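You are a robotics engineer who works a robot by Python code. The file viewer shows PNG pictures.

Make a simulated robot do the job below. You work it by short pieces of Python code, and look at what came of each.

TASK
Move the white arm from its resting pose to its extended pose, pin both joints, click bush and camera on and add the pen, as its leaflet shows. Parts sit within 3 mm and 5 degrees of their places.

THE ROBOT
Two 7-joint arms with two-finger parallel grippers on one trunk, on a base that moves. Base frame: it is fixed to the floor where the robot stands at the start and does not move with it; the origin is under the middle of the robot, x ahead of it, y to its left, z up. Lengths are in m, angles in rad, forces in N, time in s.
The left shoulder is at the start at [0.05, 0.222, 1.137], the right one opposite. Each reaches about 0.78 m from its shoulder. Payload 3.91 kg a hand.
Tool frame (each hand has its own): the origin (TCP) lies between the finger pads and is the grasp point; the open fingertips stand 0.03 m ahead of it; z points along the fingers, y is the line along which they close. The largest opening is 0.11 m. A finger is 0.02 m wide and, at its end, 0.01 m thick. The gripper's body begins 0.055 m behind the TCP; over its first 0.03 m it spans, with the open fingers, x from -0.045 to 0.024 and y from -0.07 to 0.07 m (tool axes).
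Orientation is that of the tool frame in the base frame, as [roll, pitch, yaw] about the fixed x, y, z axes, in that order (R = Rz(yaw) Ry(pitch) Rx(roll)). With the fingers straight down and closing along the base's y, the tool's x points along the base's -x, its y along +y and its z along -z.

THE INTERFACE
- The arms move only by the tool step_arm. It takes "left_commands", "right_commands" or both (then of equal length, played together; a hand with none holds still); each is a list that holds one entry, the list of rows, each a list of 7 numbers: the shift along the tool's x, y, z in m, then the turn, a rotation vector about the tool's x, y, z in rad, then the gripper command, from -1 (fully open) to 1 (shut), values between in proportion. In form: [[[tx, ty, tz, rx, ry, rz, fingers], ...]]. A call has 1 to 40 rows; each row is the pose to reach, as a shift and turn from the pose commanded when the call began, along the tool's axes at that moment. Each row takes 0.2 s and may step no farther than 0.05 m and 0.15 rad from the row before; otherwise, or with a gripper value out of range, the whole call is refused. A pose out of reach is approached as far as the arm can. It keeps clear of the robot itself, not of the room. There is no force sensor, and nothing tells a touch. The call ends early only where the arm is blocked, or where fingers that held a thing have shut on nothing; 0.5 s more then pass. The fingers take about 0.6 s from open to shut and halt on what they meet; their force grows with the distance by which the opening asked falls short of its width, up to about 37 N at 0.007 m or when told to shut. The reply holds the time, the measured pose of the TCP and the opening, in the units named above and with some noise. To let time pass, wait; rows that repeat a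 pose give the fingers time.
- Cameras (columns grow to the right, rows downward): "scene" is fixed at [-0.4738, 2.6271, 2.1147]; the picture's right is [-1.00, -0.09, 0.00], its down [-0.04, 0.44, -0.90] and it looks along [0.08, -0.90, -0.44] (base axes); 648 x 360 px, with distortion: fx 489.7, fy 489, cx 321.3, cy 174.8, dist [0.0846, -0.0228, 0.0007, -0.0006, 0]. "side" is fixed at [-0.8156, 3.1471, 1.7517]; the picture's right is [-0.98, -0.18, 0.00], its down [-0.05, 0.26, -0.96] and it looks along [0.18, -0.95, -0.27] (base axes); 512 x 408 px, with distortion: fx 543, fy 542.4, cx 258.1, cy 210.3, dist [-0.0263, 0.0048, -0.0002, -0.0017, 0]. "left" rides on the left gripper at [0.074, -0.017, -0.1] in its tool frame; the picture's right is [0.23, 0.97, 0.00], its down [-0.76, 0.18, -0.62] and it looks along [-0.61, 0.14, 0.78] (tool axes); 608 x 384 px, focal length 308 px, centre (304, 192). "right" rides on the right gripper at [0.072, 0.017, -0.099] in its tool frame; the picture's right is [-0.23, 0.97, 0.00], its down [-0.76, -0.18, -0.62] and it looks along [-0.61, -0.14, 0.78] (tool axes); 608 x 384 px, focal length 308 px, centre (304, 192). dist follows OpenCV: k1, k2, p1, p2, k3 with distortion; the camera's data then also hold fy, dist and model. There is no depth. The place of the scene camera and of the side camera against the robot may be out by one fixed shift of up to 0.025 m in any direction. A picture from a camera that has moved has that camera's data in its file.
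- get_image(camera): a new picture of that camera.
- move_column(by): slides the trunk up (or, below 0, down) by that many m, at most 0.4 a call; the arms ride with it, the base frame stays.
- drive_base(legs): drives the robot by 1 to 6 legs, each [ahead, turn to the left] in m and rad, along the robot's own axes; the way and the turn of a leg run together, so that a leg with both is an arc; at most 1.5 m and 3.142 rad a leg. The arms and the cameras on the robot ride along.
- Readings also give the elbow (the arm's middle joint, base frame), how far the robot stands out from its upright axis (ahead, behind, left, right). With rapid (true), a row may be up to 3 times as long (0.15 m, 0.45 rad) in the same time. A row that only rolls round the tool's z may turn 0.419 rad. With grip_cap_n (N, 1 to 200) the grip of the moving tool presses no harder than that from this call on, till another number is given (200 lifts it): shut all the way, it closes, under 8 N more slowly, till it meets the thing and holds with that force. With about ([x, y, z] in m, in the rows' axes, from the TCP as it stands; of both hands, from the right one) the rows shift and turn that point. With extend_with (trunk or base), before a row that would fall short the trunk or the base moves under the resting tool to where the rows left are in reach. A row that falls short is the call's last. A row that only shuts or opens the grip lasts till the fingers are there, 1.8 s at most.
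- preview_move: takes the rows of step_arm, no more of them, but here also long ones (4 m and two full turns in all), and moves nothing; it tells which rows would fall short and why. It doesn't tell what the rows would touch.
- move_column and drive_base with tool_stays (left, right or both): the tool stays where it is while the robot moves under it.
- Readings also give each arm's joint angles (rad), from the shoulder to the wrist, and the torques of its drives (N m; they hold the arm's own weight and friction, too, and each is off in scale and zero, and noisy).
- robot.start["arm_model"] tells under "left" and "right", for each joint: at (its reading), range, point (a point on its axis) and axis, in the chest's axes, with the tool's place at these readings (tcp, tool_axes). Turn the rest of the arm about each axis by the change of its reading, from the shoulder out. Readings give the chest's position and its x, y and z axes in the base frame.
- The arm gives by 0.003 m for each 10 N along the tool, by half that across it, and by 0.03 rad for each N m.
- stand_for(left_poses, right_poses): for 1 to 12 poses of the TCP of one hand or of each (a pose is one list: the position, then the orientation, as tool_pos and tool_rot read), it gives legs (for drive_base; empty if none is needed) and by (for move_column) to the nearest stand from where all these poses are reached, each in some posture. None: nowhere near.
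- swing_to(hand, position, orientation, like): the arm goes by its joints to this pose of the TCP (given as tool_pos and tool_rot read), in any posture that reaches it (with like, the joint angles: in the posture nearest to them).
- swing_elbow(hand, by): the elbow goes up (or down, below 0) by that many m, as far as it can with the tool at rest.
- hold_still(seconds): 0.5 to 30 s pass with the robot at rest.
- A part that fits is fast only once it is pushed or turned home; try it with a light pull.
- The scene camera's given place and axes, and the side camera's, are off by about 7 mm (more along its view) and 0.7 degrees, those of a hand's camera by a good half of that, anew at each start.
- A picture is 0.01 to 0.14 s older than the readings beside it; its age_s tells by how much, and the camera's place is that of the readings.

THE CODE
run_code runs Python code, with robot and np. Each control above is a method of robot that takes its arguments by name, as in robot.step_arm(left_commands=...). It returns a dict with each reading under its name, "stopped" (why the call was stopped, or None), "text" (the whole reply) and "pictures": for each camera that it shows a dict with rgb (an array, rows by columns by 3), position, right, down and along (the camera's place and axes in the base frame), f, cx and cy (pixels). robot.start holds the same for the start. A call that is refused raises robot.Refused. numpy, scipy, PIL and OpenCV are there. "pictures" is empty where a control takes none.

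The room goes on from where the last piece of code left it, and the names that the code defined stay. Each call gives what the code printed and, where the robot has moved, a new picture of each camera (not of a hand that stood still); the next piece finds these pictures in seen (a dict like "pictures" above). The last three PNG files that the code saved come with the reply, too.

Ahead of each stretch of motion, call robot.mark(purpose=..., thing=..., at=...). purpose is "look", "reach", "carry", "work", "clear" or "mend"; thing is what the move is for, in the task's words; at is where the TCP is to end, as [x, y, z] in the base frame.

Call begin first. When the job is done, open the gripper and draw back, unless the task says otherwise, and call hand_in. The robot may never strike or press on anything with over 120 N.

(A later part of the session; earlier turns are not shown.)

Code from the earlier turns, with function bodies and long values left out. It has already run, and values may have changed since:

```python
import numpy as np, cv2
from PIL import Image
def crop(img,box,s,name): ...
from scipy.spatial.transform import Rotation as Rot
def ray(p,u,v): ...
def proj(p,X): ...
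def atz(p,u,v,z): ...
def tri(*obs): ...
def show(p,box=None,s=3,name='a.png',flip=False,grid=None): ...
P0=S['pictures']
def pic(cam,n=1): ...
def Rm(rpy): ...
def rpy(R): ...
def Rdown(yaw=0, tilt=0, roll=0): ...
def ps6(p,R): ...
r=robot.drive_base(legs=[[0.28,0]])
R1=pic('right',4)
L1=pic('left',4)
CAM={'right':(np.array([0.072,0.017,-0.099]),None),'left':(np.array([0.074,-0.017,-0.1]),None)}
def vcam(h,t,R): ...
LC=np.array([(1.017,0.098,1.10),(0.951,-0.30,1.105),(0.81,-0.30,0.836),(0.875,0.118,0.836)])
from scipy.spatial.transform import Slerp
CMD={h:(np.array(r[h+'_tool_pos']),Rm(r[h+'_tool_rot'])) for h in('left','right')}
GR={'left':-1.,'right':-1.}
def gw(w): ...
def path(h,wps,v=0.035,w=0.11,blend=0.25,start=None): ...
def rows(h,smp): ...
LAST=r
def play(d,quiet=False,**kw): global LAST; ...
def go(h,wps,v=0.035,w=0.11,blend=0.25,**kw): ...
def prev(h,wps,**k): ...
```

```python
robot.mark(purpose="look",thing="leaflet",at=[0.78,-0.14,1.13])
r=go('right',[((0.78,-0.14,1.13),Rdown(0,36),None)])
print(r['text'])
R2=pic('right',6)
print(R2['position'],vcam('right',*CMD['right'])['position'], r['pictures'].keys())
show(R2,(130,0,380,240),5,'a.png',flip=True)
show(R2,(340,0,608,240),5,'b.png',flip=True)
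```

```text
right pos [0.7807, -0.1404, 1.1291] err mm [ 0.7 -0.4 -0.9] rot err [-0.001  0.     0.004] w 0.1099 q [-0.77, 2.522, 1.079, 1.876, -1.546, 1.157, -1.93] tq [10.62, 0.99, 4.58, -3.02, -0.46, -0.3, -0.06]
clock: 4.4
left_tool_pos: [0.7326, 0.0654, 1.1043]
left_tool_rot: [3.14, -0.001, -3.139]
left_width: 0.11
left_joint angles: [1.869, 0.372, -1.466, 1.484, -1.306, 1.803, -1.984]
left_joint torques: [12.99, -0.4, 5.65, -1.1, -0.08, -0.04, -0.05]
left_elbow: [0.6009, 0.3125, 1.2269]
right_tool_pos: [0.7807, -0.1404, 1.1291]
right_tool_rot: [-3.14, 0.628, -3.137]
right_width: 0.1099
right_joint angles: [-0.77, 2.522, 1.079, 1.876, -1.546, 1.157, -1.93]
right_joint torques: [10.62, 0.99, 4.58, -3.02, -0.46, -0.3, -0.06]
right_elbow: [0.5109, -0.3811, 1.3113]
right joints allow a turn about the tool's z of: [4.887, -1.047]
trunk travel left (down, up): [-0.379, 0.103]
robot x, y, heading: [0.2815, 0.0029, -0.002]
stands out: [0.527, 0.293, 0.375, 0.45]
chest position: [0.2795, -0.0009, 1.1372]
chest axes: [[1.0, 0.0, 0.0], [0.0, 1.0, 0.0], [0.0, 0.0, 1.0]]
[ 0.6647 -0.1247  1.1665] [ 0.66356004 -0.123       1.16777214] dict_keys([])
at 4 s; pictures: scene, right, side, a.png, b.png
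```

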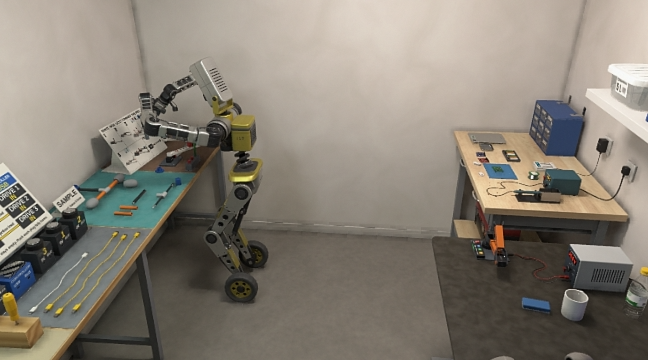

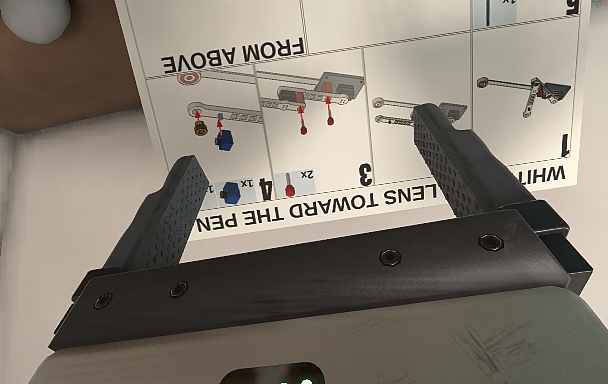

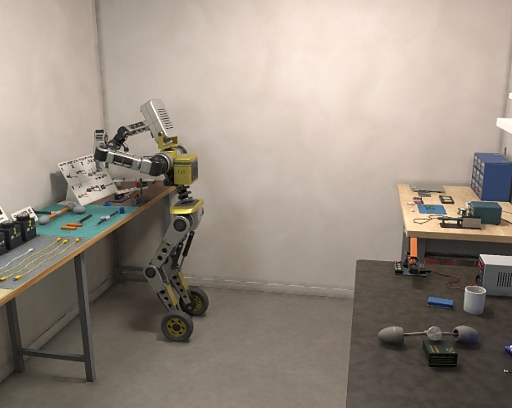

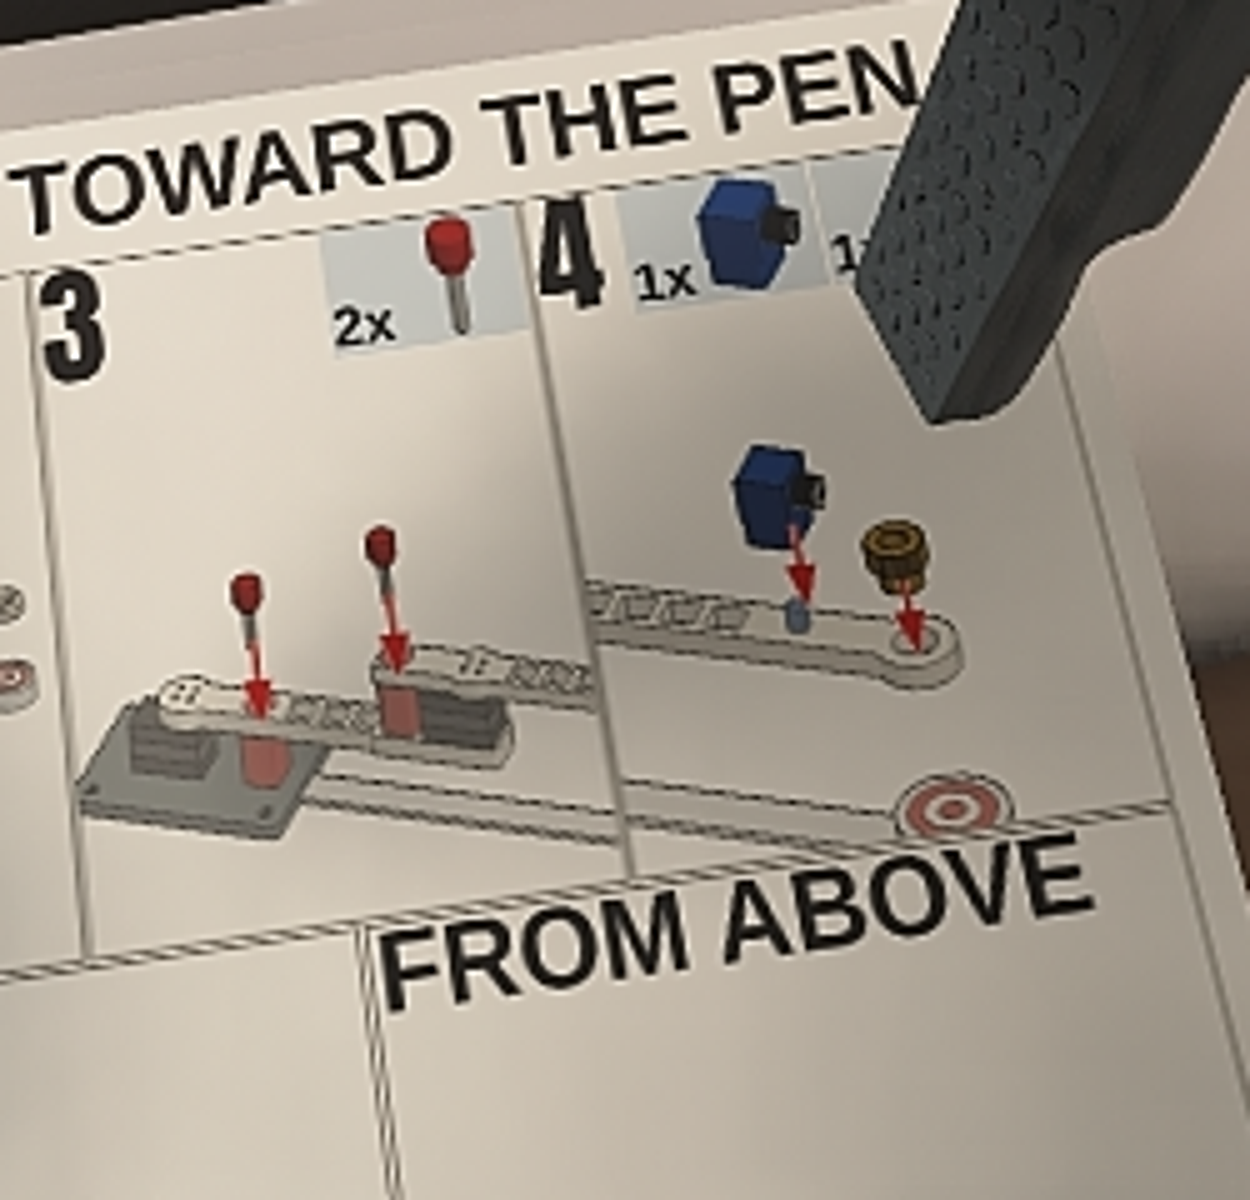

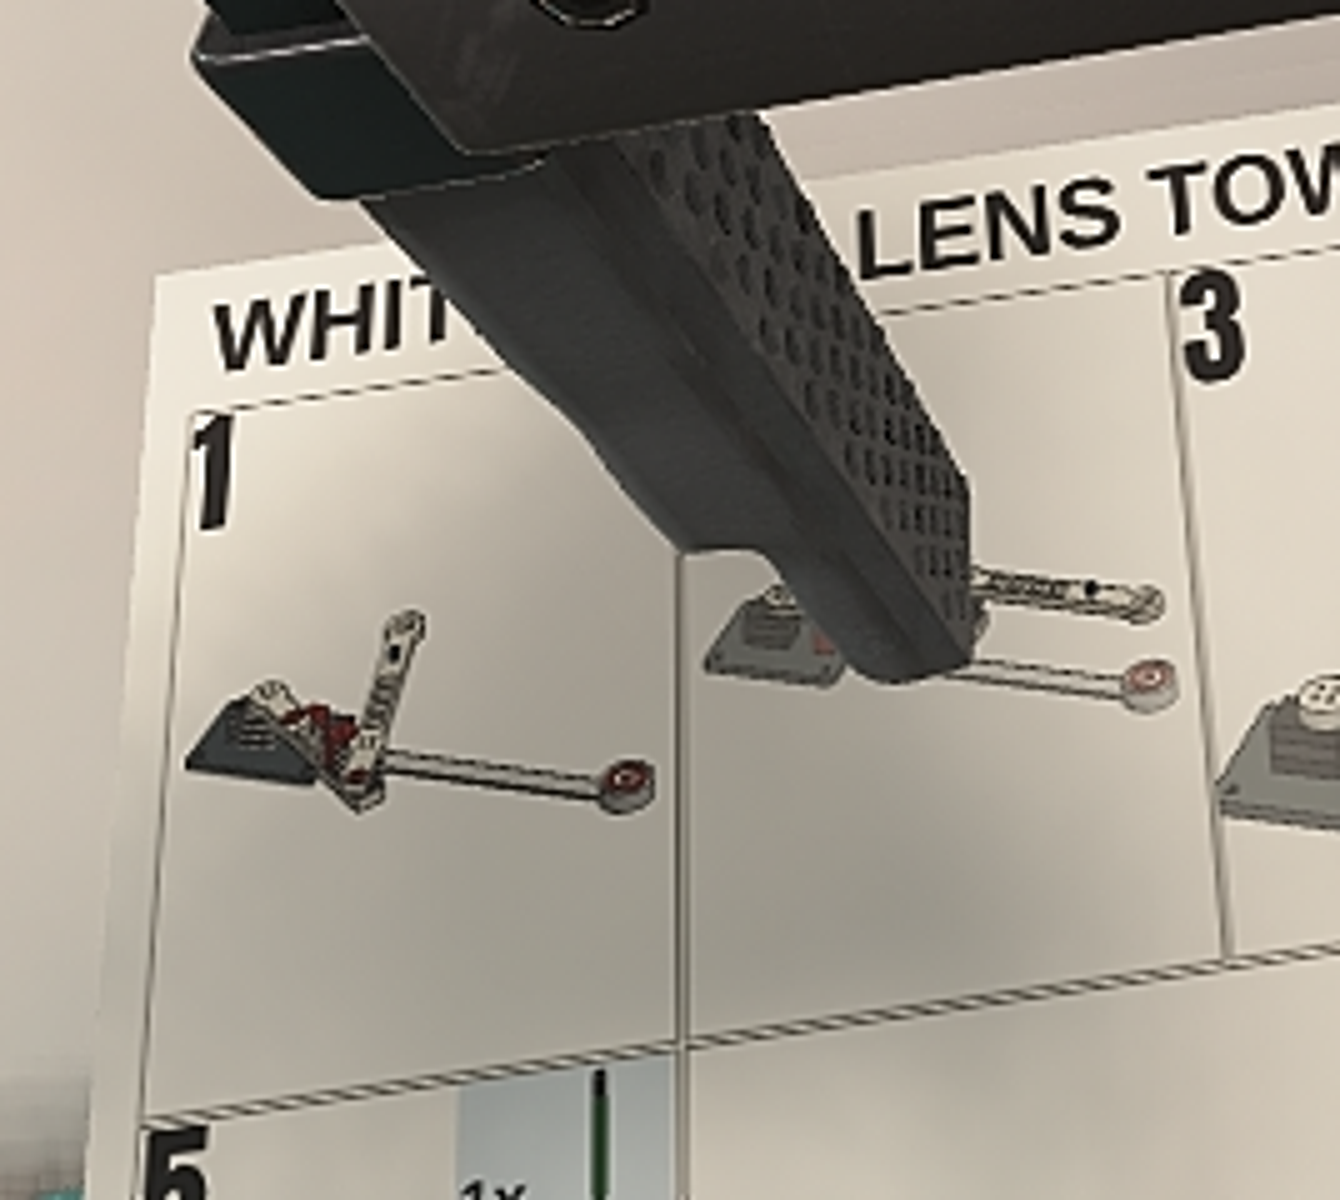

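```python
for z in(0.95,0.96,0.97):
    e=atz(P0['right'],381,197,z);t=atz(P0['right'],369,169,z);s=atz(R1,402,93,z+.008);g=atz(R1,413,131,z)
    print(z,e.round(4),t.round(4),s.round(4),g.round(4),np.degrees(np.arctan2(*(g-e)[1::-1])),np.degrees(np.arctan2(*(e-t)[1::-1])),np.linalg.norm(g-e),np.linalg.norm(e-t))
show(P0['right'],(345,145,465,235),10,'a.png',grid=10)
show(R1,(70,55,230,125),8,'b.png',grid=10)
show(P0['left'],(380,120,450,185),12,'c.png',grid=10)
```

```text
0.95 [ 0.5835 -0.2285  0.95  ] [ 0.5321 -0.2403  0.95  ] [ 0.7168 -0.1972  0.958 ] [ 0.7703 -0.1841  0.95  ] 13.386319873215337 12.882323569160393 0.1920189350787259 0.05267477944234222
0.96 [ 0.5747 -0.2298  0.96  ] [ 0.5249 -0.2412  0.96  ] [ 0.7124 -0.1995  0.968 ] [ 0.7644 -0.1867  0.96  ] 12.809707822040888 12.882323569160352 0.19447337093843897 0.051094378018929715
0.97 [ 0.566  -0.2311  0.97  ] [ 0.5177 -0.2422  0.97  ] [ 0.708  -0.2018  0.978 ] [ 0.7585 -0.1894  0.97  ] 12.247524424904588 12.882323569160372 0.19694701092115524 0.0495139765955171
at 4 s; pictures: a.png, b.png, c.png
```

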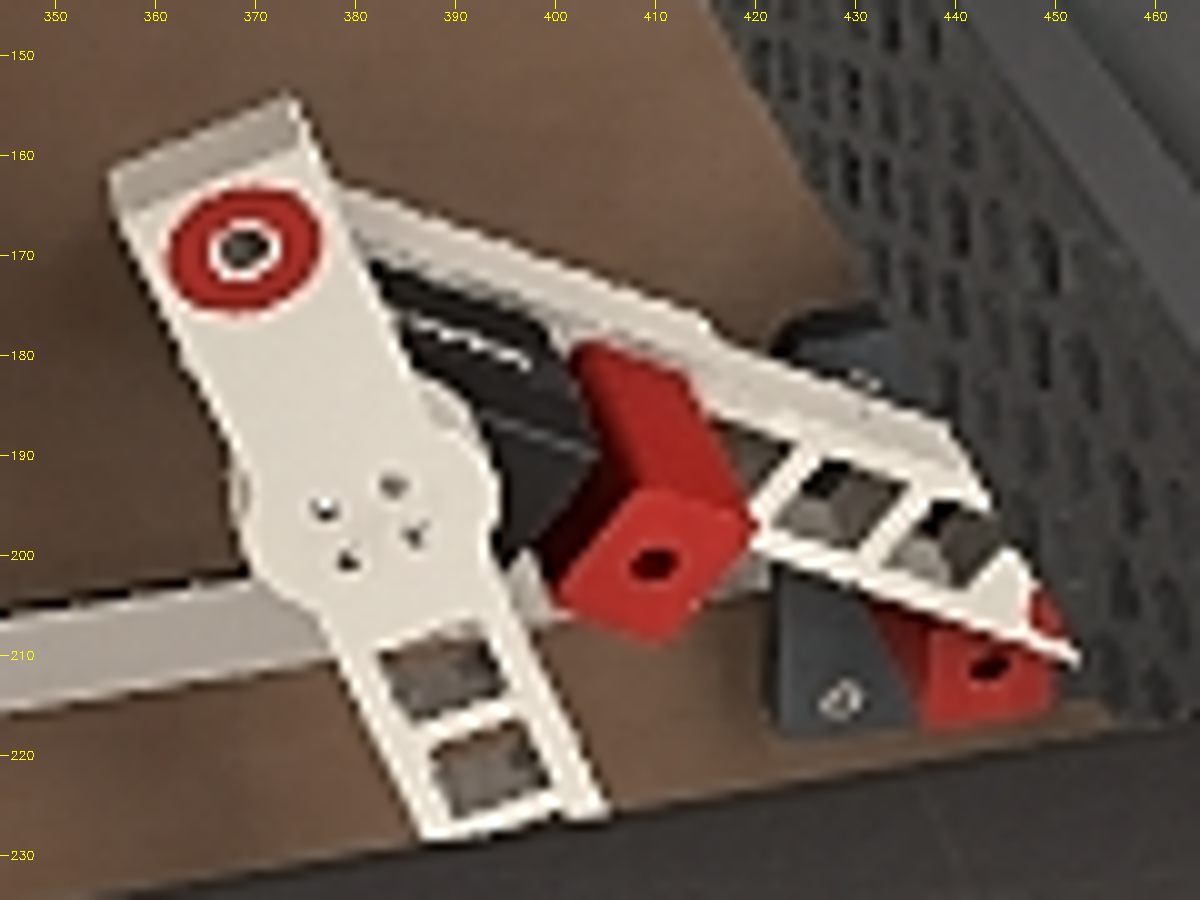

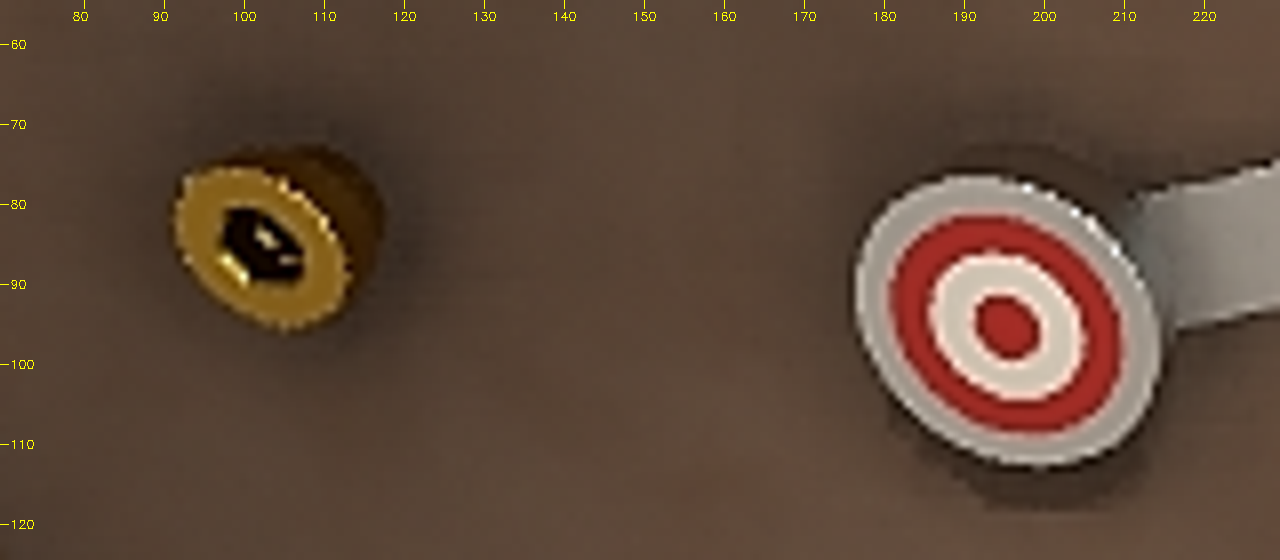

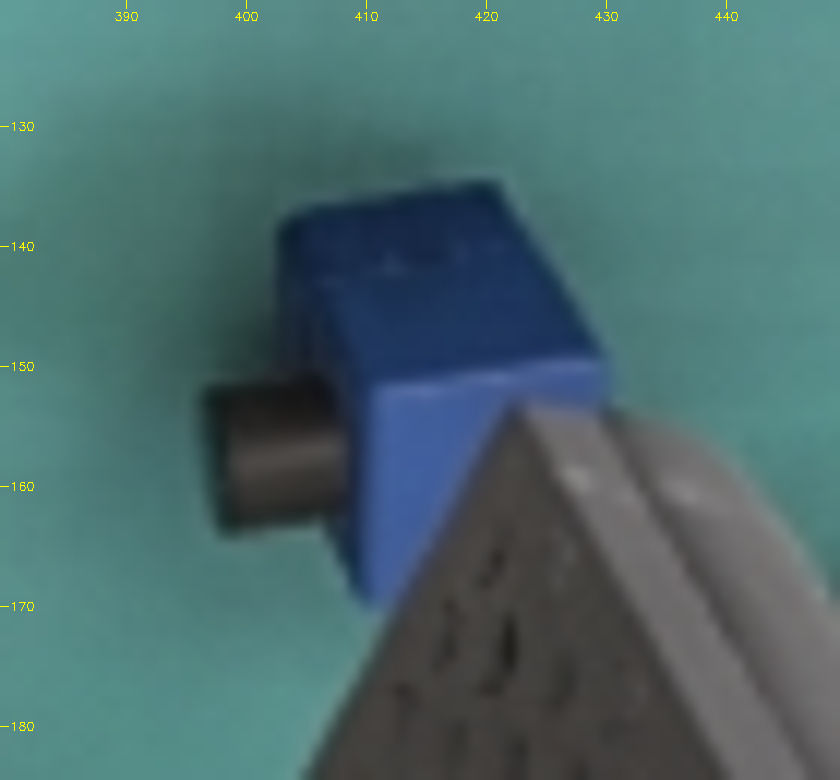

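```python
robot.mark(purpose="reach",thing="white arm",at=[0.672,-0.208,0.965])
r=go('right',[((0.605,-0.222,1.085),Rdown(13),gw(0.08))])
R3=pic('right',4)
VW={'P0':P0['right'],'R1':R1,'R2':R2,'R3':R3}
VP={'R3':(CMD['right'],r)}
print(R3['position'],vcam('right',*CMD['right'])['position'])
show(R3,(200,0,608,240),3,'a.png',grid=20)
```

```text
right pos [0.6048, -0.2228, 1.0833] err mm [-0.2 -0.8 -1.7] rot err [-0.001  0.003  0.001] w 0.079 q [-0.677, 2.138, 1.073, 2.173, -1.044, 1.564, -2.321] tq [7.09, 4.42, 4.09, -2.34, 0.12, 0.01, -0.06]
[ 0.5321 -0.2238  1.183 ] [ 0.53102119 -0.22163218  1.184     ]
at 7 s; pictures: scene, right, side, a.png
```

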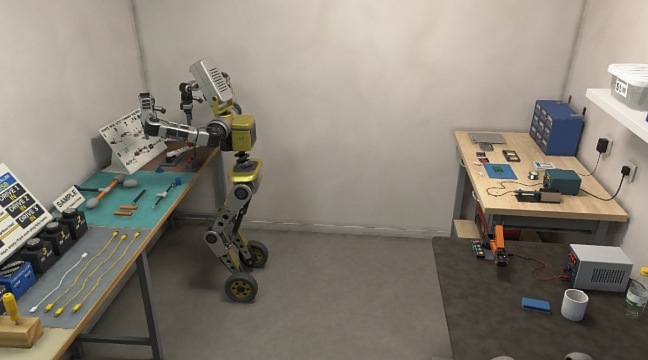

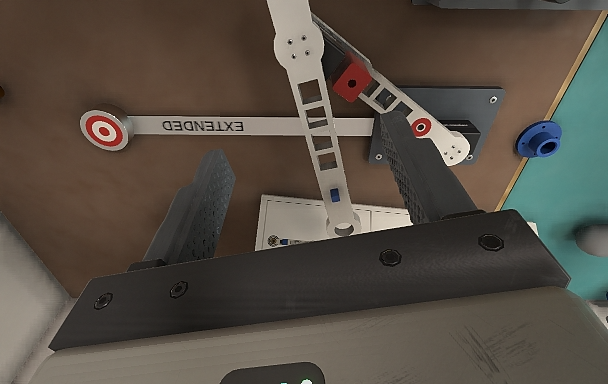

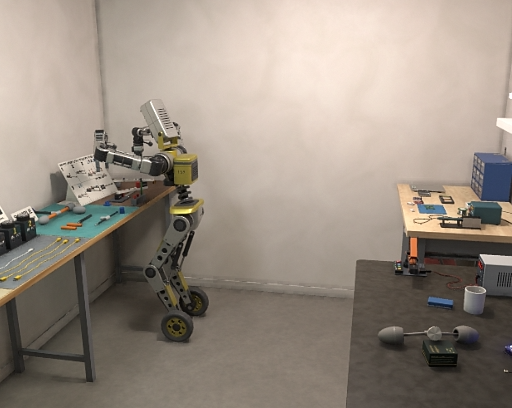

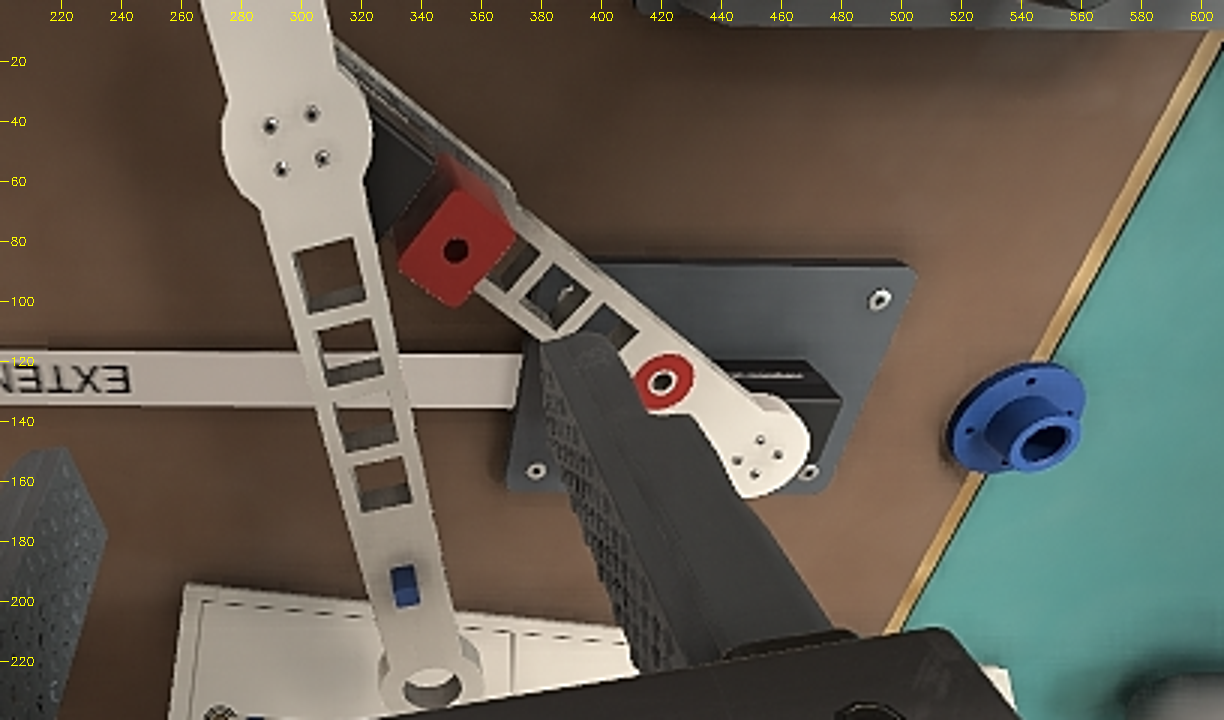

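```python
tc=vcam('right',np.zeros(3),np.eye(3))
for w in(0.11,0.079):
    print(w,proj(tc,[(x,y*w/2,0.03) for y in(1,-1) for x in(.01,-.01)]).round(1).tolist())
def multi(lst,name='a.png',cols=3,half=20,s=10,gain=1.0):
    ims=[]
    for it in lst:
        p,u,v=it[:3]; img=p['rgb'] if isinstance(p,dict) else p
        M=np.array([[1/s,0,u-half+.5/s],[0,1/s,v-half+.5/s]])
        im=cv2.warpAffine(img,M,(2*half*s,2*half*s),flags=cv2.INTER_CUBIC|cv2.WARP_INVERSE_MAP)
        im=np.clip(im*gain,0,255).astype(np.uint8)
        st=5 if half<=25 else 10
        for a in range(int(np.ceil((u-half)/st))*st,int(u+half)+1,st):
            x=int((a-u+half)*s); cv2.line(im,(x,0),(x,6),(255,255,0),1)
            if a%(2*st)==0: cv2.putText(im,str(a),(x-12,17),0,.38,(255,255,0),1)
        for a in range(int(np.ceil((v-half)/st))*st,int(v+half)+1,st):
            y=int((a-v+half)*s); cv2.line(im,(0,y),(6,y),(255,255,0),1)
            if a%(2*st)==0: cv2.putText(im,str(a),(8,y+4),0,.38,(255,255,0),1)
        pts=it[3] if len(it)>3 else [(u,v)]
        for a,b in pts:
            cv2.drawMarker(im,(int(round((a-u+half)*s-.5)),int(round((b-v+half)*s-.5))),(0,255,0),cv2.MARKER_CROSS,7,1)
        im[-1]=255;im[:,-1]=255;ims.append(im)
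    while len(ims)%cols: ims.append(np.zeros_like(ims[0]))
    Image.fromarray(np.vstack([np.hstack(ims[i:i+cols]) for i in range(0,len(ims),cols)])).save(name)
multi([(R2,425,125,proj(tc,[(x,.055,0.03) for x in(.01,-.01)])),(R2,193,170,proj(tc,[(x,-.055,0.03) for x in(.01,-.01)])),(R3,392,130,proj(tc,[(x,.0395,0.03) for x in(.01,-.01)])),(R3,220,165,proj(tc,[(x,-.0395,0.03) for x in(.01,-.01)]))],'a.png',2,32,9,1.5)
def blob(p,u,v,r=4,mode='dark'):
    img=p['rgb'].astype(float)
    if mode=='dark': g=-img.mean(2)
    elif mode=='bright': g=img.mean(2)
    elif mode=='red': g=img[...,0]-img[...,1]
    elif mode=='darkred': g=-img[...,0]
    for it in range(6):
        yy,xx=np.mgrid[-r:r+.01:.25,-r:r+.01:.25]
        w=cv2.remap(g.astype(np.float32),(xx+u).astype(np.float32),(yy+v).astype(np.float32),cv2.INTER_LINEAR)
        m=xx**2+yy**2<=r*r; lo,hi=np.percentile(w[m],[25,99]); w=np.clip((w-lo)/(hi-lo)-.35,0,.4)*m
        u,v=u+(w*xx).sum()/w.sum(),v+(w*yy).sum()/w.sum()
    return round(float(u),2),round(float(v),2)
OB={}
def ob(view,name,u,v,r=None,mode='dark'):
    OB[(view,name)]=blob(VW[view],u,v,r,mode) if r else (u,v)
ob('P0','tgt',259,231,4.2,'red');ob('R1','tgt',195.5,95.5,6,'red');ob('R3','tgt',103,131,7,'red')
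ob('P0','s_fr',428.5,214.4,4,'bright');ob('R1','s_fr',432.5,68.5,5.5,'bright');ob('R3','s_fr',378.2,156.4,5,'bright')
ob('R1','s_fl',523.3,48.7,5.5,'bright');ob('R3','s_fl',469.6,156.8)
ob('R3','s_nl',492.8,99.2,6,'bright')
ob('P0','b1',443.3,211.1,3.5,'darkred');ob('R1','b1',454.3,43.2,5,'darkred')
ob('P0','b2_0',409.8,200.9,4,'darkred');ob('R3','b2_0',351.4,83,7,'darkred')
ob('R1','h1_0',470.7,16.9,4.5);ob('R3','h1_0',420.5,126.7,4.2)
for i,(a,b) in enumerate([((505.6,30.2),(453,146.1)),((512.3,33.7),(458.8,151)),((505.6,42.8),(451.2,157.5)),((499.2,39.2),(445.4,152.9))]):
    ob('R1','a1_%d'%i,*a,2.8);ob('R3','a1_%d'%i,*b,2.8)
for i,(a,b) in enumerate([((376.8,195.3),(289.7,41.3)),((383.7,193.1),(303.5,37.5)),((385.9,198),(307,52.3)),((379.2,200.4),(293.3,55.8))]):
    ob('P0','e_%d'%i,*a,2.5);ob('R3','e_%d'%i,*b,4.5)
ob('R1','BR',329.4,132.8);ob('R3','BR',261.5,194.3)
ob('P0','bush',195,227);ob('R1','bush',102.2,85.2)
ob('P0','h2_0',368.7,169.2,3)
multi([(VW[k[0]],*v) for k,v in OB.items()],'b.png',9,8,9)
print(OB)
```

```text
0.11 [[422.4, 99.0], [422.1, 139.0], [188.2, 149.1], [205.7, 181.4]]
0.079 [[386.1, 106.8], [388.8, 145.6], [218.2, 142.7], [233.6, 176.0]]
{('P0', 'tgt'): (259.16, 231.05), ('R1', 'tgt'): (195.43, 95.41), ('R3', 'tgt'): (103.75, 131.07), ('P0', 's_fr'): (428.73, 214.41), ('R1', 's_fr'): (432.34, 68.54), ('R3', 's_fr'): (378.47, 156.63), ('R1', 's_fl'): (524.06, 48.09), ('R3', 's_fl'): (469.6, 156.8), ('R3', 's_nl'): (493.63, 98.72), ('P0', 'b1'): (443.61, 210.69), ('R1', 'b1'): (454.62, 43.12), ('P0', 'b2_0'): (409.95, 200.95), ('R3', 'b2_0'): (351.58, 83.09), ('R1', 'h1_0'): (470.37, 17.07), ('R3', 'h1_0'): (420.36, 126.85), ('R1', 'a1_0'): (505.57, 30.41), ('R3', 'a1_0'): (452.91, 146.77), ('R1', 'a1_1'): (512.18, 34.17), ('R3', 'a1_1'): (458.75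, 151.31), ('R1', 'a1_2'): (505.37, 43.14), ('R3', 'a1_2'): (450.99, 157.83), ('R1', 'a1_3'): (498.95, 39.27), ('R3', 'a1_3'): (445.3, 153.28), ('P0', 'e_0'): (377.14, 195.95), ('R3', 'e_0'): (289.42, 42.03), ('P0', 'e_1'): (383.77, 193.18), ('R3', 'e_1'): (303.38, 37.96), ('P0', 'e_2'): (385.91, 198.22), ('R3', 'e_2'): (306.6, 52.71), ('P0', 'e_3'): (379.24, 200.79), ('R3', 'e_3'): (293.13, 56.37), ('R1', 'BR'): (329.4, 132.8), ('R3', 'BR'): (261.5, 194.3), ('P0', 'bush'): (195, 227), ('R1', 'bush'): (102.2, 85.2), ('P0', 'h2_0'): (369.03, 169.34)}
at 7 s; pictures: a.png, b.png
```

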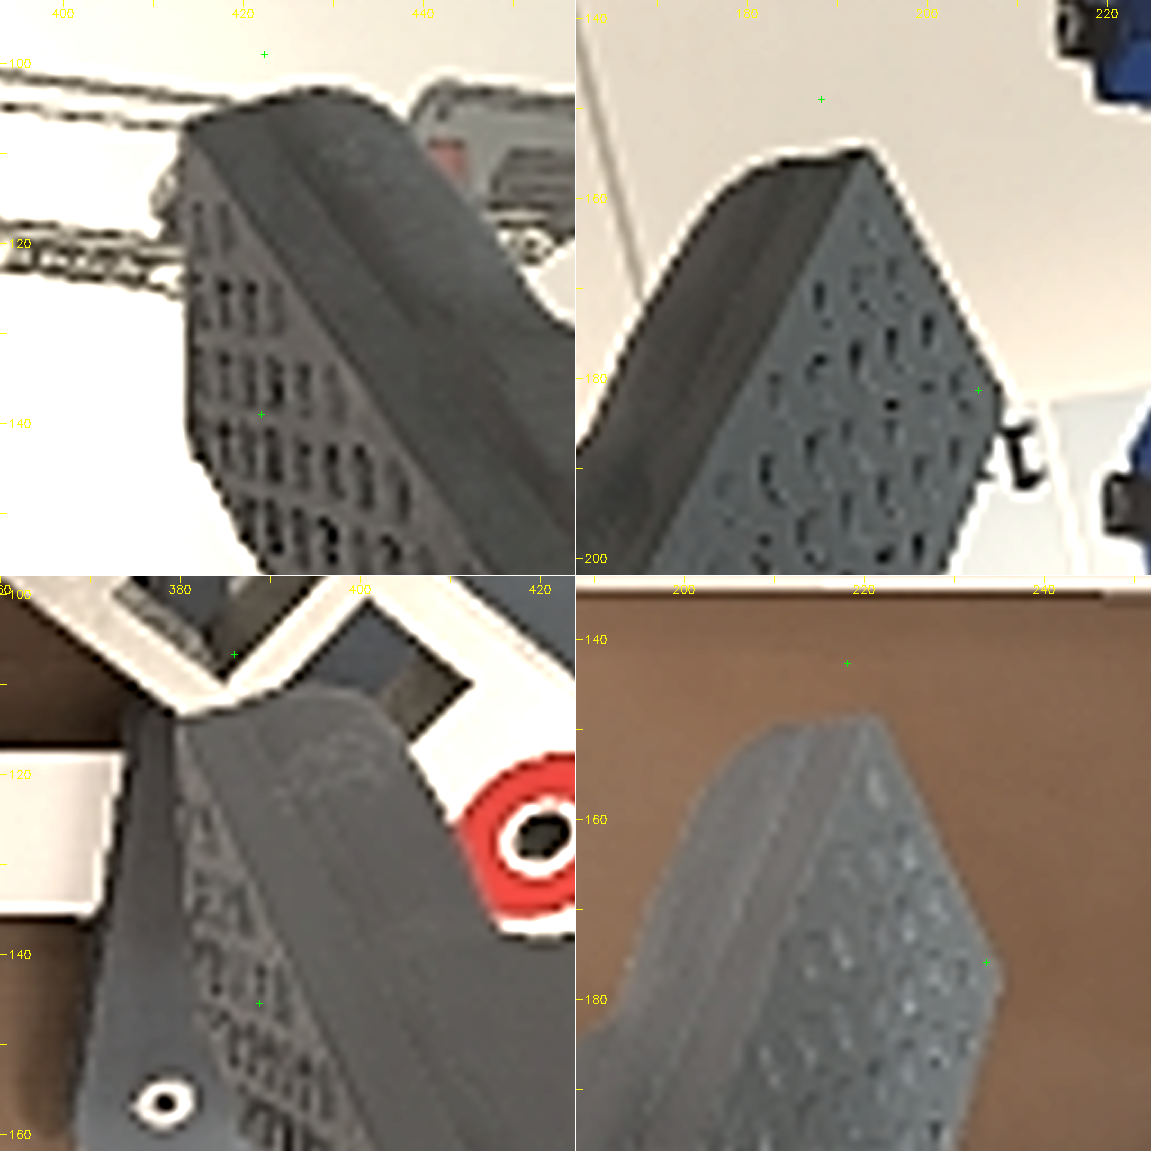

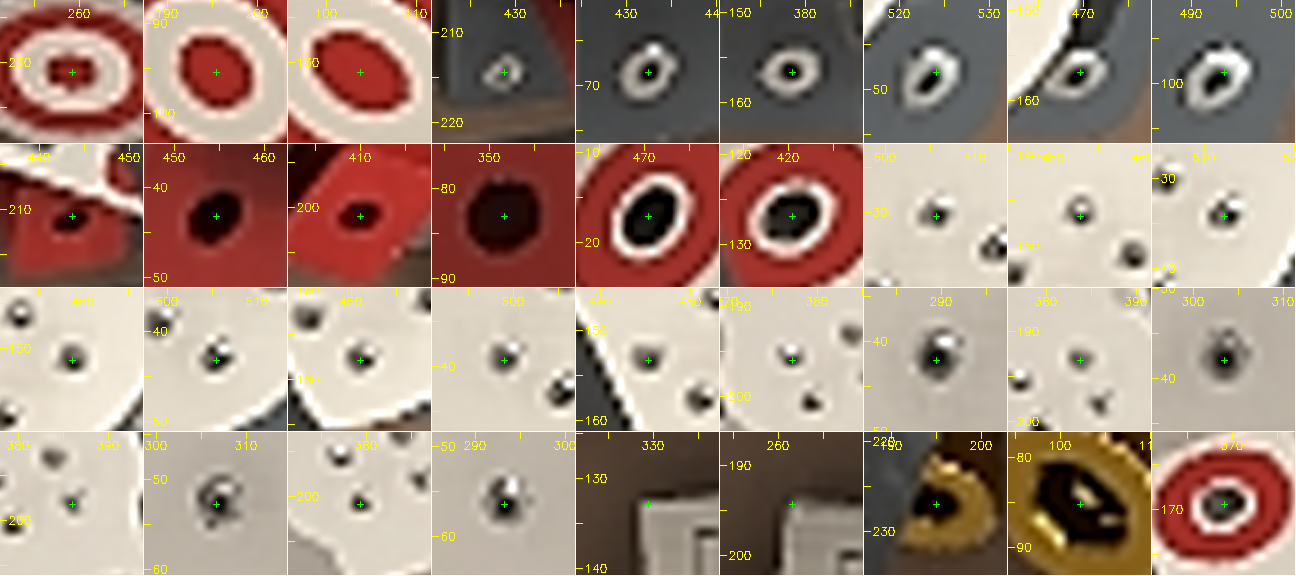

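```python
from scipy.optimize import least_squares
CAM['right']=(np.array([0.0716,0.0166,-0.0988]),Rot.from_matrix(CAM['right'][1]).as_matrix())
def toolpose(h,p):
    o,C=CAM[h]; W=Rot.from_matrix(np.stack([p['right'],p['down'],p['along']],1)).as_matrix(); R=W@C.T
    return np.array(p['position'])-R@o,R
TP={k:toolpose('right',p) for k,p in VW.items()}
HAND={k:'right' for k in VW}
OB[('R1','s_fl')]=(523.4,48.7);OB[('R3','s_nl')]=(493.0,99.2)
for k in list(OB):
    if k[1].startswith('e_') and k[0]=='R3': OB[k]=(OB[k][0]+.2,OB[k][1]-.6)
    elif k[1][:2] in('e_','a1'): OB[k]=(OB[k][0]+.15,OB[k][1]-.3)
FO={'right':[(0.11,1,1,413.2,106.8),(0.11,1,-1,414,142.8),(0.11,-1,1,193,154),(0.11,-1,-1,208.8,183),(0.079,1,1,379.3,113.6),(0.079,1,-1,383,149),(0.079,-1,1,221,148.2),(0.079,-1,-1,235.5,177.5)]}
CAL={}
def ccam(h,t,R,cal=None):
    o,C,f=cal or CAL[h]; W=R@C
    return dict(position=np.array(t)+R@o,right=W[:,0],down=W[:,1],along=W[:,2],f=f,cx=303.5,cy=191.5)
def pj(c,X):
    X=np.array(X)-c['position']; z=X@c['along']
    return np.stack([c['cx']+c['f']*(X@c['right'])/z,c['cy']+c['f']*(X@c['down'])/z],-1)
PT={};CV={};TPF={}
CONS=[]
def ba(sf=0.005,verbose=True):
    cnt={}
    for v,n in OB: cnt[n]=cnt.get(n,0)+1
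    names=[n for n in cnt if cnt[n]>1]; views=sorted({v for v,n in OB if n in names}); hands=list(FO)
    X0=[tri(*[(VW[v],*OB[(v,m)]) for v,m in OB if m==n])[0] for n in names]
    nh=7*len(hands)+2
    def unpack(x):
        cal={h:(CAM[h][0]+x[7*i:7*i+3],CAM[h][1]@Rot.from_rotvec(x[7*i+3:7*i+6]).as_matrix(),307.7*(1+x[7*i+6])) for i,h in enumerate(hands)}
        vp=x[nh:nh+6*len(views)].reshape(-1,6)
        tp={v:(TP[v][0]+vp[i,:3],Rot.from_rotvec(vp[i,3:]).as_matrix()@TP[v][1]) for i,v in enumerate(views)}
        return cal,vp,tp,dict(zip(names,x[nh+6*len(views):].reshape(-1,3)))
    def res(x):
        cal,vp,tp,pt=unpack(x); o=[]
        cams={v:ccam(HAND[v],*tp[v],cal[HAND[v]]) for v in views}
        for (v,n),uv in OB.items():
            if n in pt: o+=list((pj(cams[v],pt[n])-uv)/0.4)
        for i,h in enumerate(hands):
            c=ccam(h,np.zeros(3),np.eye(3),cal[h])
            for w,sy,sx,u,v in FO[h]: o+=list((pj(c,(sx*(0.01+x[nh-2]),sy*w/2,0.03+x[nh-1]))-(u,v))/(0.5 if sx>0 else 1.))
            o+=list(x[7*i:7*i+3]/0.005)+list(x[7*i+3:7*i+6]/0.007)+[x[7*i+6]/sf]
        o+=[x[nh-2]/0.001,x[nh-1]/0.001]
        o+=list(vp[:,:3].ravel()/0.0008)+list(vp[:,3:].ravel()/0.002)
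        for c in CONS: o+=list(np.atleast_1d(c(pt)))
        return np.array(o)
    x0=np.r_[np.zeros(nh+6*len(views)),np.ravel(X0)]
    s=least_squares(res,x0,x_scale=0.001,loss='soft_l1',f_scale=2)
    cal,vp,tp,pt=unpack(s.x); CAL.update(cal);PT.update(pt);TPF.update(tp)
    for v in VW:
        if HAND[v] in CAL: CV[v]=ccam(HAND[v],*tp.get(v,TP[v]));CV[v]['rgb']=VW[v]['rgb']
    sd=np.sqrt(np.diag(np.linalg.inv(s.jac.T@s.jac)))
    print('cost',round(s.cost,1),'n',len(s.fun)-len(x0),'cal',(s.x[:nh]*1000).round(1),'sd',(sd[:nh]*1000).round(1))
    for (v,n),uv in OB.items():
        if n in pt:
            e=pj(CV[v],pt[n])-uv
            if np.abs(e).max()>0.9: print('  res',v,n,e.round(1))
    if verbose:
        for i,v in enumerate(views): print(v,(vp[i]*1000).round(1))
        for i,n in enumerate(names): print(n,pt[n].round(4),(sd[nh+6*len(views)+3*i:][:3]*1000).round(1))
np.set_printoptions(suppress=True,linewidth=160)
ba()
A1=np.mean([PT['a1_%d'%i] for i in range(4)],0);E0=np.mean([PT['e_%d'%i] for i in range(4)],0)
ang=lambda d: np.degrees(np.arctan2(d[1],d[0]))
n2=lambda d: np.linalg.norm(d[:2])
print('A1',A1,'E',E0,'L1',n2(E0-A1),ang(E0-A1),'h1',n2(PT['h1_0']-A1),ang(PT['h1_0']-A1),'b2',n2(PT['b2_0']-A1),ang(PT['b2_0']-A1))
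print('b1',n2(PT['b1']-A1),ang(PT['b1']-A1),'tgt',n2(PT['tgt']-A1),ang(PT['tgt']-A1))
show(R3,(280,70,380,245),7,'a.png',grid=10)
show(R1,(345,0,435,150),8,'b.png',grid=10)
```

```text
cost 4.9 n 36 cal [ 6.3  3.2 -5.3 -3.7 -4.7  3.4 -0.9 -0.3  0.2] sd [0.8 0.8 1.2 4.1 4.5 2.4 4.6 0.2 1. ]
P0 [ 0.1 -0.2  0.2 -0.7 -0.7 -0.3]
R1 [-0.3 -0.2  0.   0.1  0.7 -0.7]
R3 [ 0.2  0.5 -0.2  0.4 -0.2  0.8]
tgt [ 0.692  -0.4555  0.8662] [1.9 1.9 2.9]
s_fr [ 0.7359 -0.1285  0.8542] [2.4 1.9 3.6]
s_fl [ 0.7385 -0.0108  0.8515] [3.4 3.8 5.9]
b1 [ 0.6986 -0.1138  0.8871] [2.  1.7 3.2]
b2_0 [ 0.6121 -0.1842  0.9402] [1.4 1.1 2.7]
h1_0 [ 0.6696 -0.105   0.9035] [2.1 2.1 4.3]
a1_0 [ 0.6921 -0.0655  0.9044] [2.5 2.7 4.5]
a1_1 [ 0.6983 -0.0571  0.9035] [2.5 2.8 4.6]
a1_2 [ 0.7066 -0.0629  0.9032] [2.6 2.7 4.5]
a1_3 [ 0.7002 -0.0713  0.9042] [2.5 2.6 4.5]
e_0 [ 0.5776 -0.2323  0.955 ] [1.1 0.9 2.3]
e_1 [ 0.5752 -0.2226  0.9544] [1.1 0.9 2.3]
e_2 [ 0.5847 -0.2204  0.9549] [1.1 1.  2.4]
e_3 [ 0.587  -0.23    0.9552] [1.1 1.  2.3]
BR [ 0.8021 -0.2839  0.8487] [3.4 1.8 4.7]
bush [ 0.648  -0.5698  0.8715] [2.  2.5 3.2]
A1 [ 0.69930811 -0.06421216  0.90383606] E [ 0.58113672 -0.22634201  0.95487378] L1 0.2006254380958789 -126.08714123070213 h1 0.05046853766989071 -126.04039317321632 b2 0.1483331329949881 -126.01552018910544
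b1 0.04961882988382183 -90.82556822355384 tgt 0.3913655356247844 -91.0647231203367
at 7 s; pictures: a.png, b.png
```

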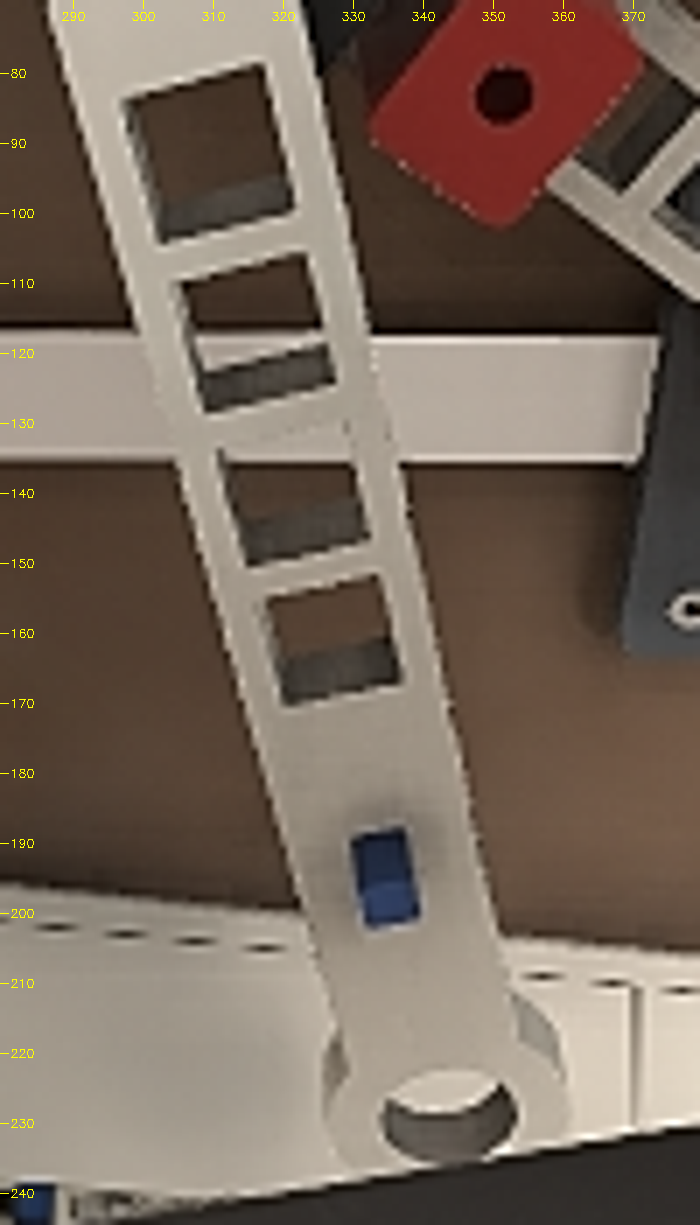

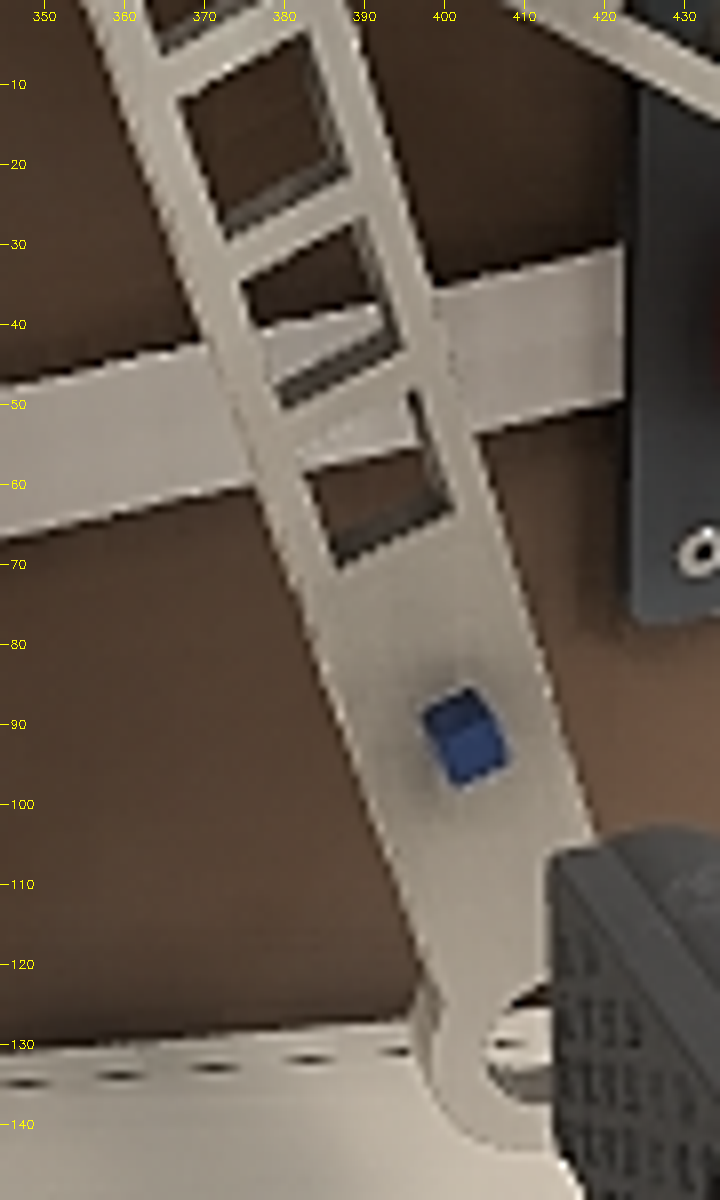

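```python
ob('R3','stud_0',335.4,198.5);ob('R1','stud_0',403.7,93.3)
ob('R3','w1_0',320.2,170.3);ob('R1','w1_0',386.6,70.7)
ob('R3','w2_0',336.8,167.2);ob('R1','w2_0',401.3,63.6)
ob('R3','w3_0',304.8,109.8);ob('R1','w3_0',366.5,11.8)
ob('R3','w4_0',323.2,105.6);ob('R1','w4_0',383.2,3.6)
CONS[:]=[lambda pt:[(pt[k][2]-pt['w1_0'][2])/0.0005 for k in('w2_0','w3_0','w4_0')]+[(pt['e_%d'%i][2]-0.0008-pt['w1_0'][2])/0.001 for i in range(4)]]
ba()
A1=np.mean([PT['a1_%d'%i] for i in range(4)],0);E0=np.mean([PT['e_%d'%i] for i in range(4)],0)
z2=PT['w1_0'][2]
ring=atz(CV['R3'],343.7,229,z2);h2=atz(CV['P0'],*OB[('P0','h2_0')],z2)
print('A1',A1,'E',E0,'L1',n2(E0-A1),ang(E0-A1))
print('b1',n2(PT['b1']-A1),ang(PT['b1']-A1),'tgt',n2(PT['tgt']-A1),ang(PT['tgt']-A1))
for n,x in(('ring',ring),('stud',PT['stud_0']),('h2',h2),('w',(PT['w1_0']+PT['w2_0'])/2)): print(n,x,n2(x-E0),ang(x-E0))
print('width',n2(atz(CV['R3'],312.5,171,z2)-atz(CV['R3'],343.3,165.5,z2)),'ring hole',n2(atz(CV['R3'],334,230.5,z2)-atz(CV['R3'],353.4,227.5,z2)),'stud',n2(atz(CV['R3'],329.6,189.3,z2)-atz(CV['R3'],337.2,187.6,z2)))
for dz in(0.008,0.01,0.012,0.014): print(dz,pj(CV['R3'],PT['w2_0']-[0,0,dz]))
print('hole',n2(atz(CV['R3'],347.2,83,PT['b2_0'][2])-atz(CV['R3'],355.8,83,PT['b2_0'][2])))
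```

```text
cost 7.4 n 48 cal [ 6.3  3.2 -5.4 -3.2 -4.6  3.4 -1.  -0.4  0.2] sd [0.8 0.8 1.2 4.  4.5 2.3 4.6 0.2 1. ]
P0 [ 0.1 -0.3  0.2 -0.7 -0.8 -0.3]
R1 [-0.4 -0.1 -0.  -0.1  0.6 -0.7]
R3 [ 0.3  0.4 -0.2  0.6  0.1  0.7]
tgt [ 0.6919 -0.4555  0.8661] [1.9 1.9 2.9]
s_fr [ 0.7357 -0.1285  0.8543] [2.3 1.9 3.5]
s_fl [ 0.7379 -0.0114  0.8524] [3.  3.6 5.2]
b1 [ 0.6984 -0.1138  0.8871] [1.9 1.7 3.1]
b2_0 [ 0.6123 -0.1841  0.9398] [1.3 1.1 2.6]
h1_0 [ 0.6692 -0.1054  0.9044] [1.9 2.  3.7]
a1_0 [ 0.6917 -0.066   0.9052] [2.1 2.4 3.9]
a1_1 [ 0.6978 -0.0576  0.9044] [2.2 2.5 4. ]
a1_2 [ 0.7061 -0.0633  0.9041] [2.2 2.5 3.9]
a1_3 [ 0.6997 -0.0717  0.9051] [2.2 2.4 3.9]
e_0 [ 0.5778 -0.2323  0.9545] [1.  0.9 2. ]
e_1 [ 0.5753 -0.2226  0.9543] [1.  0.9 2. ]
e_2 [ 0.5849 -0.2204  0.9545] [1.  0.9 2.1]
e_3 [ 0.5873 -0.23    0.9546] [1.  0.9 2.1]
BR [ 0.8016 -0.2838  0.849 ] [3.3 1.7 4.5]
bush [ 0.6478 -0.5698  0.8714] [2.  2.4 3.2]
stud_0 [ 0.712  -0.1936  0.9655] [1.8 1.2 2.6]
w1_0 [ 0.688  -0.2079  0.9536] [1.4 1.1 2. ]
w2_0 [ 0.6844 -0.1926  0.9537] [1.4 1.1 2. ]
w3_0 [ 0.6288 -0.2223  0.9535] [1.1 1.  2. ]
w4_0 [ 0.6254 -0.2071  0.9536] [1.1 1.  2. ]
A1 [ 0.69881297 -0.06465403  0.90468489] E [ 0.58128332 -0.22634578  0.95446927] L1 0.19989358059709783 -126.01245729061036
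b1 0.04916167604904091 -90.50200086458167 tgt 0.3908911733361166 -91.01436969619635
ring [ 0.7650996  -0.18042091  0.95362048] 0.18946640734333473 14.027679426692265
stud [ 0.71200515 -0.19359263  0.96547881] 0.13476262686363497 14.066230342801235
h2 [ 0.5307096  -0.23880733  0.95362048] 0.052086382185213644 -166.15786182004874
w [ 0.68622128 -0.20026562  0.9536606 ] 0.10813025163825314 13.956912171155599
width 0.028722809068433372 ring hole 0.021119734321334318 stud 0.007533549347382416
0.008 [336.28652656 162.3194116 ]
0.01 [336.11490496 161.15334428]
0.012 [335.94512305 159.99977661]
0.014 [335.77715142 158.85850868]
hole 0.006932233198355609
at 7 s; pictures: none, as the robot has not moved
```

```python
dv=lambda a: np.array([np.cos(np.radians(a)),np.sin(np.radians(a)),0])
sG=0.095; zG=0.962
def linkpose(t1,p2,z=zG,s=sG):
    p=A1+0.2*dv(t1)+s*dv(p2); p[2]=z; return p,Rdown(p2)
g0,Rg0=linkpose(-126.0,14.0); print(g0,linkpose(-91,-91)[0])
pr=prev('right',[(g0,Rg0,None),(*linkpose(-108,-38),None),(*linkpose(-91,-91),None)])
if 'every row' in pr['text']:
    robot.mark(purpose="reach",thing="white arm",at=g0.tolist())
    sm=path('right',[(g0+[0,0,0.055],Rg0,gw(0.058)),(g0,Rg0,gw(0.055))],v=0.028)
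    sm+=[(g0,Rg0,gw(0.055)),(g0,Rg0,1.0)]
    r=play({'right':sm},grip_cap_n=28)
def snap(name,h='right',n=4):
    p=pic(h,n);VW[name]=p;HAND[name]=h
    t,R=toolpose(h,p); t2,R2_=np.array(LAST[h+'_tool_pos']),Rm(LAST[h+'_tool_rot'])
    TP[name]=((t+t2)/2,Rot.from_matrix([R,R2_]).mean().as_matrix()); VP[name]=(CMD[h],LAST)
    if h in CAL: CV[name]=ccam(h,*TP[name]);CV[name]['rgb']=p['rgb']
    print(name,'pic-read mm',((t-t2)*1000).round(1),'pic-cmd',((t-CMD[h][0])*1000).round(1),(Rot.from_matrix(R@CMD[h][1].T).as_rotvec()*1000).round(1))
    return CV.get(name,p)
c=snap('G0')
```

```text
[ 0.67343402 -0.20347485  0.962     ] [ 0.69366451 -0.3596091   0.962     ]
every row is in reach
right pos [0.6735, -0.2051, 0.9625] err mm [ 0.1 -1.6  0.5] rot err [-0.003  0.001  0.001] w 0.0262 q [-0.969, 2.344, 0.883, 2.019, -1.283, 1.206, -2.361] tq [10.57, 2.69, 4.63, -1.08, 0.02, 0.08, -0.09]
G0 pic-read mm [0.7 0.9 0.6] pic-cmd [ 0.8 -0.8  1.1] [-2.6  3.8  0. ]
at 10 s; pictures: scene, right, side
```

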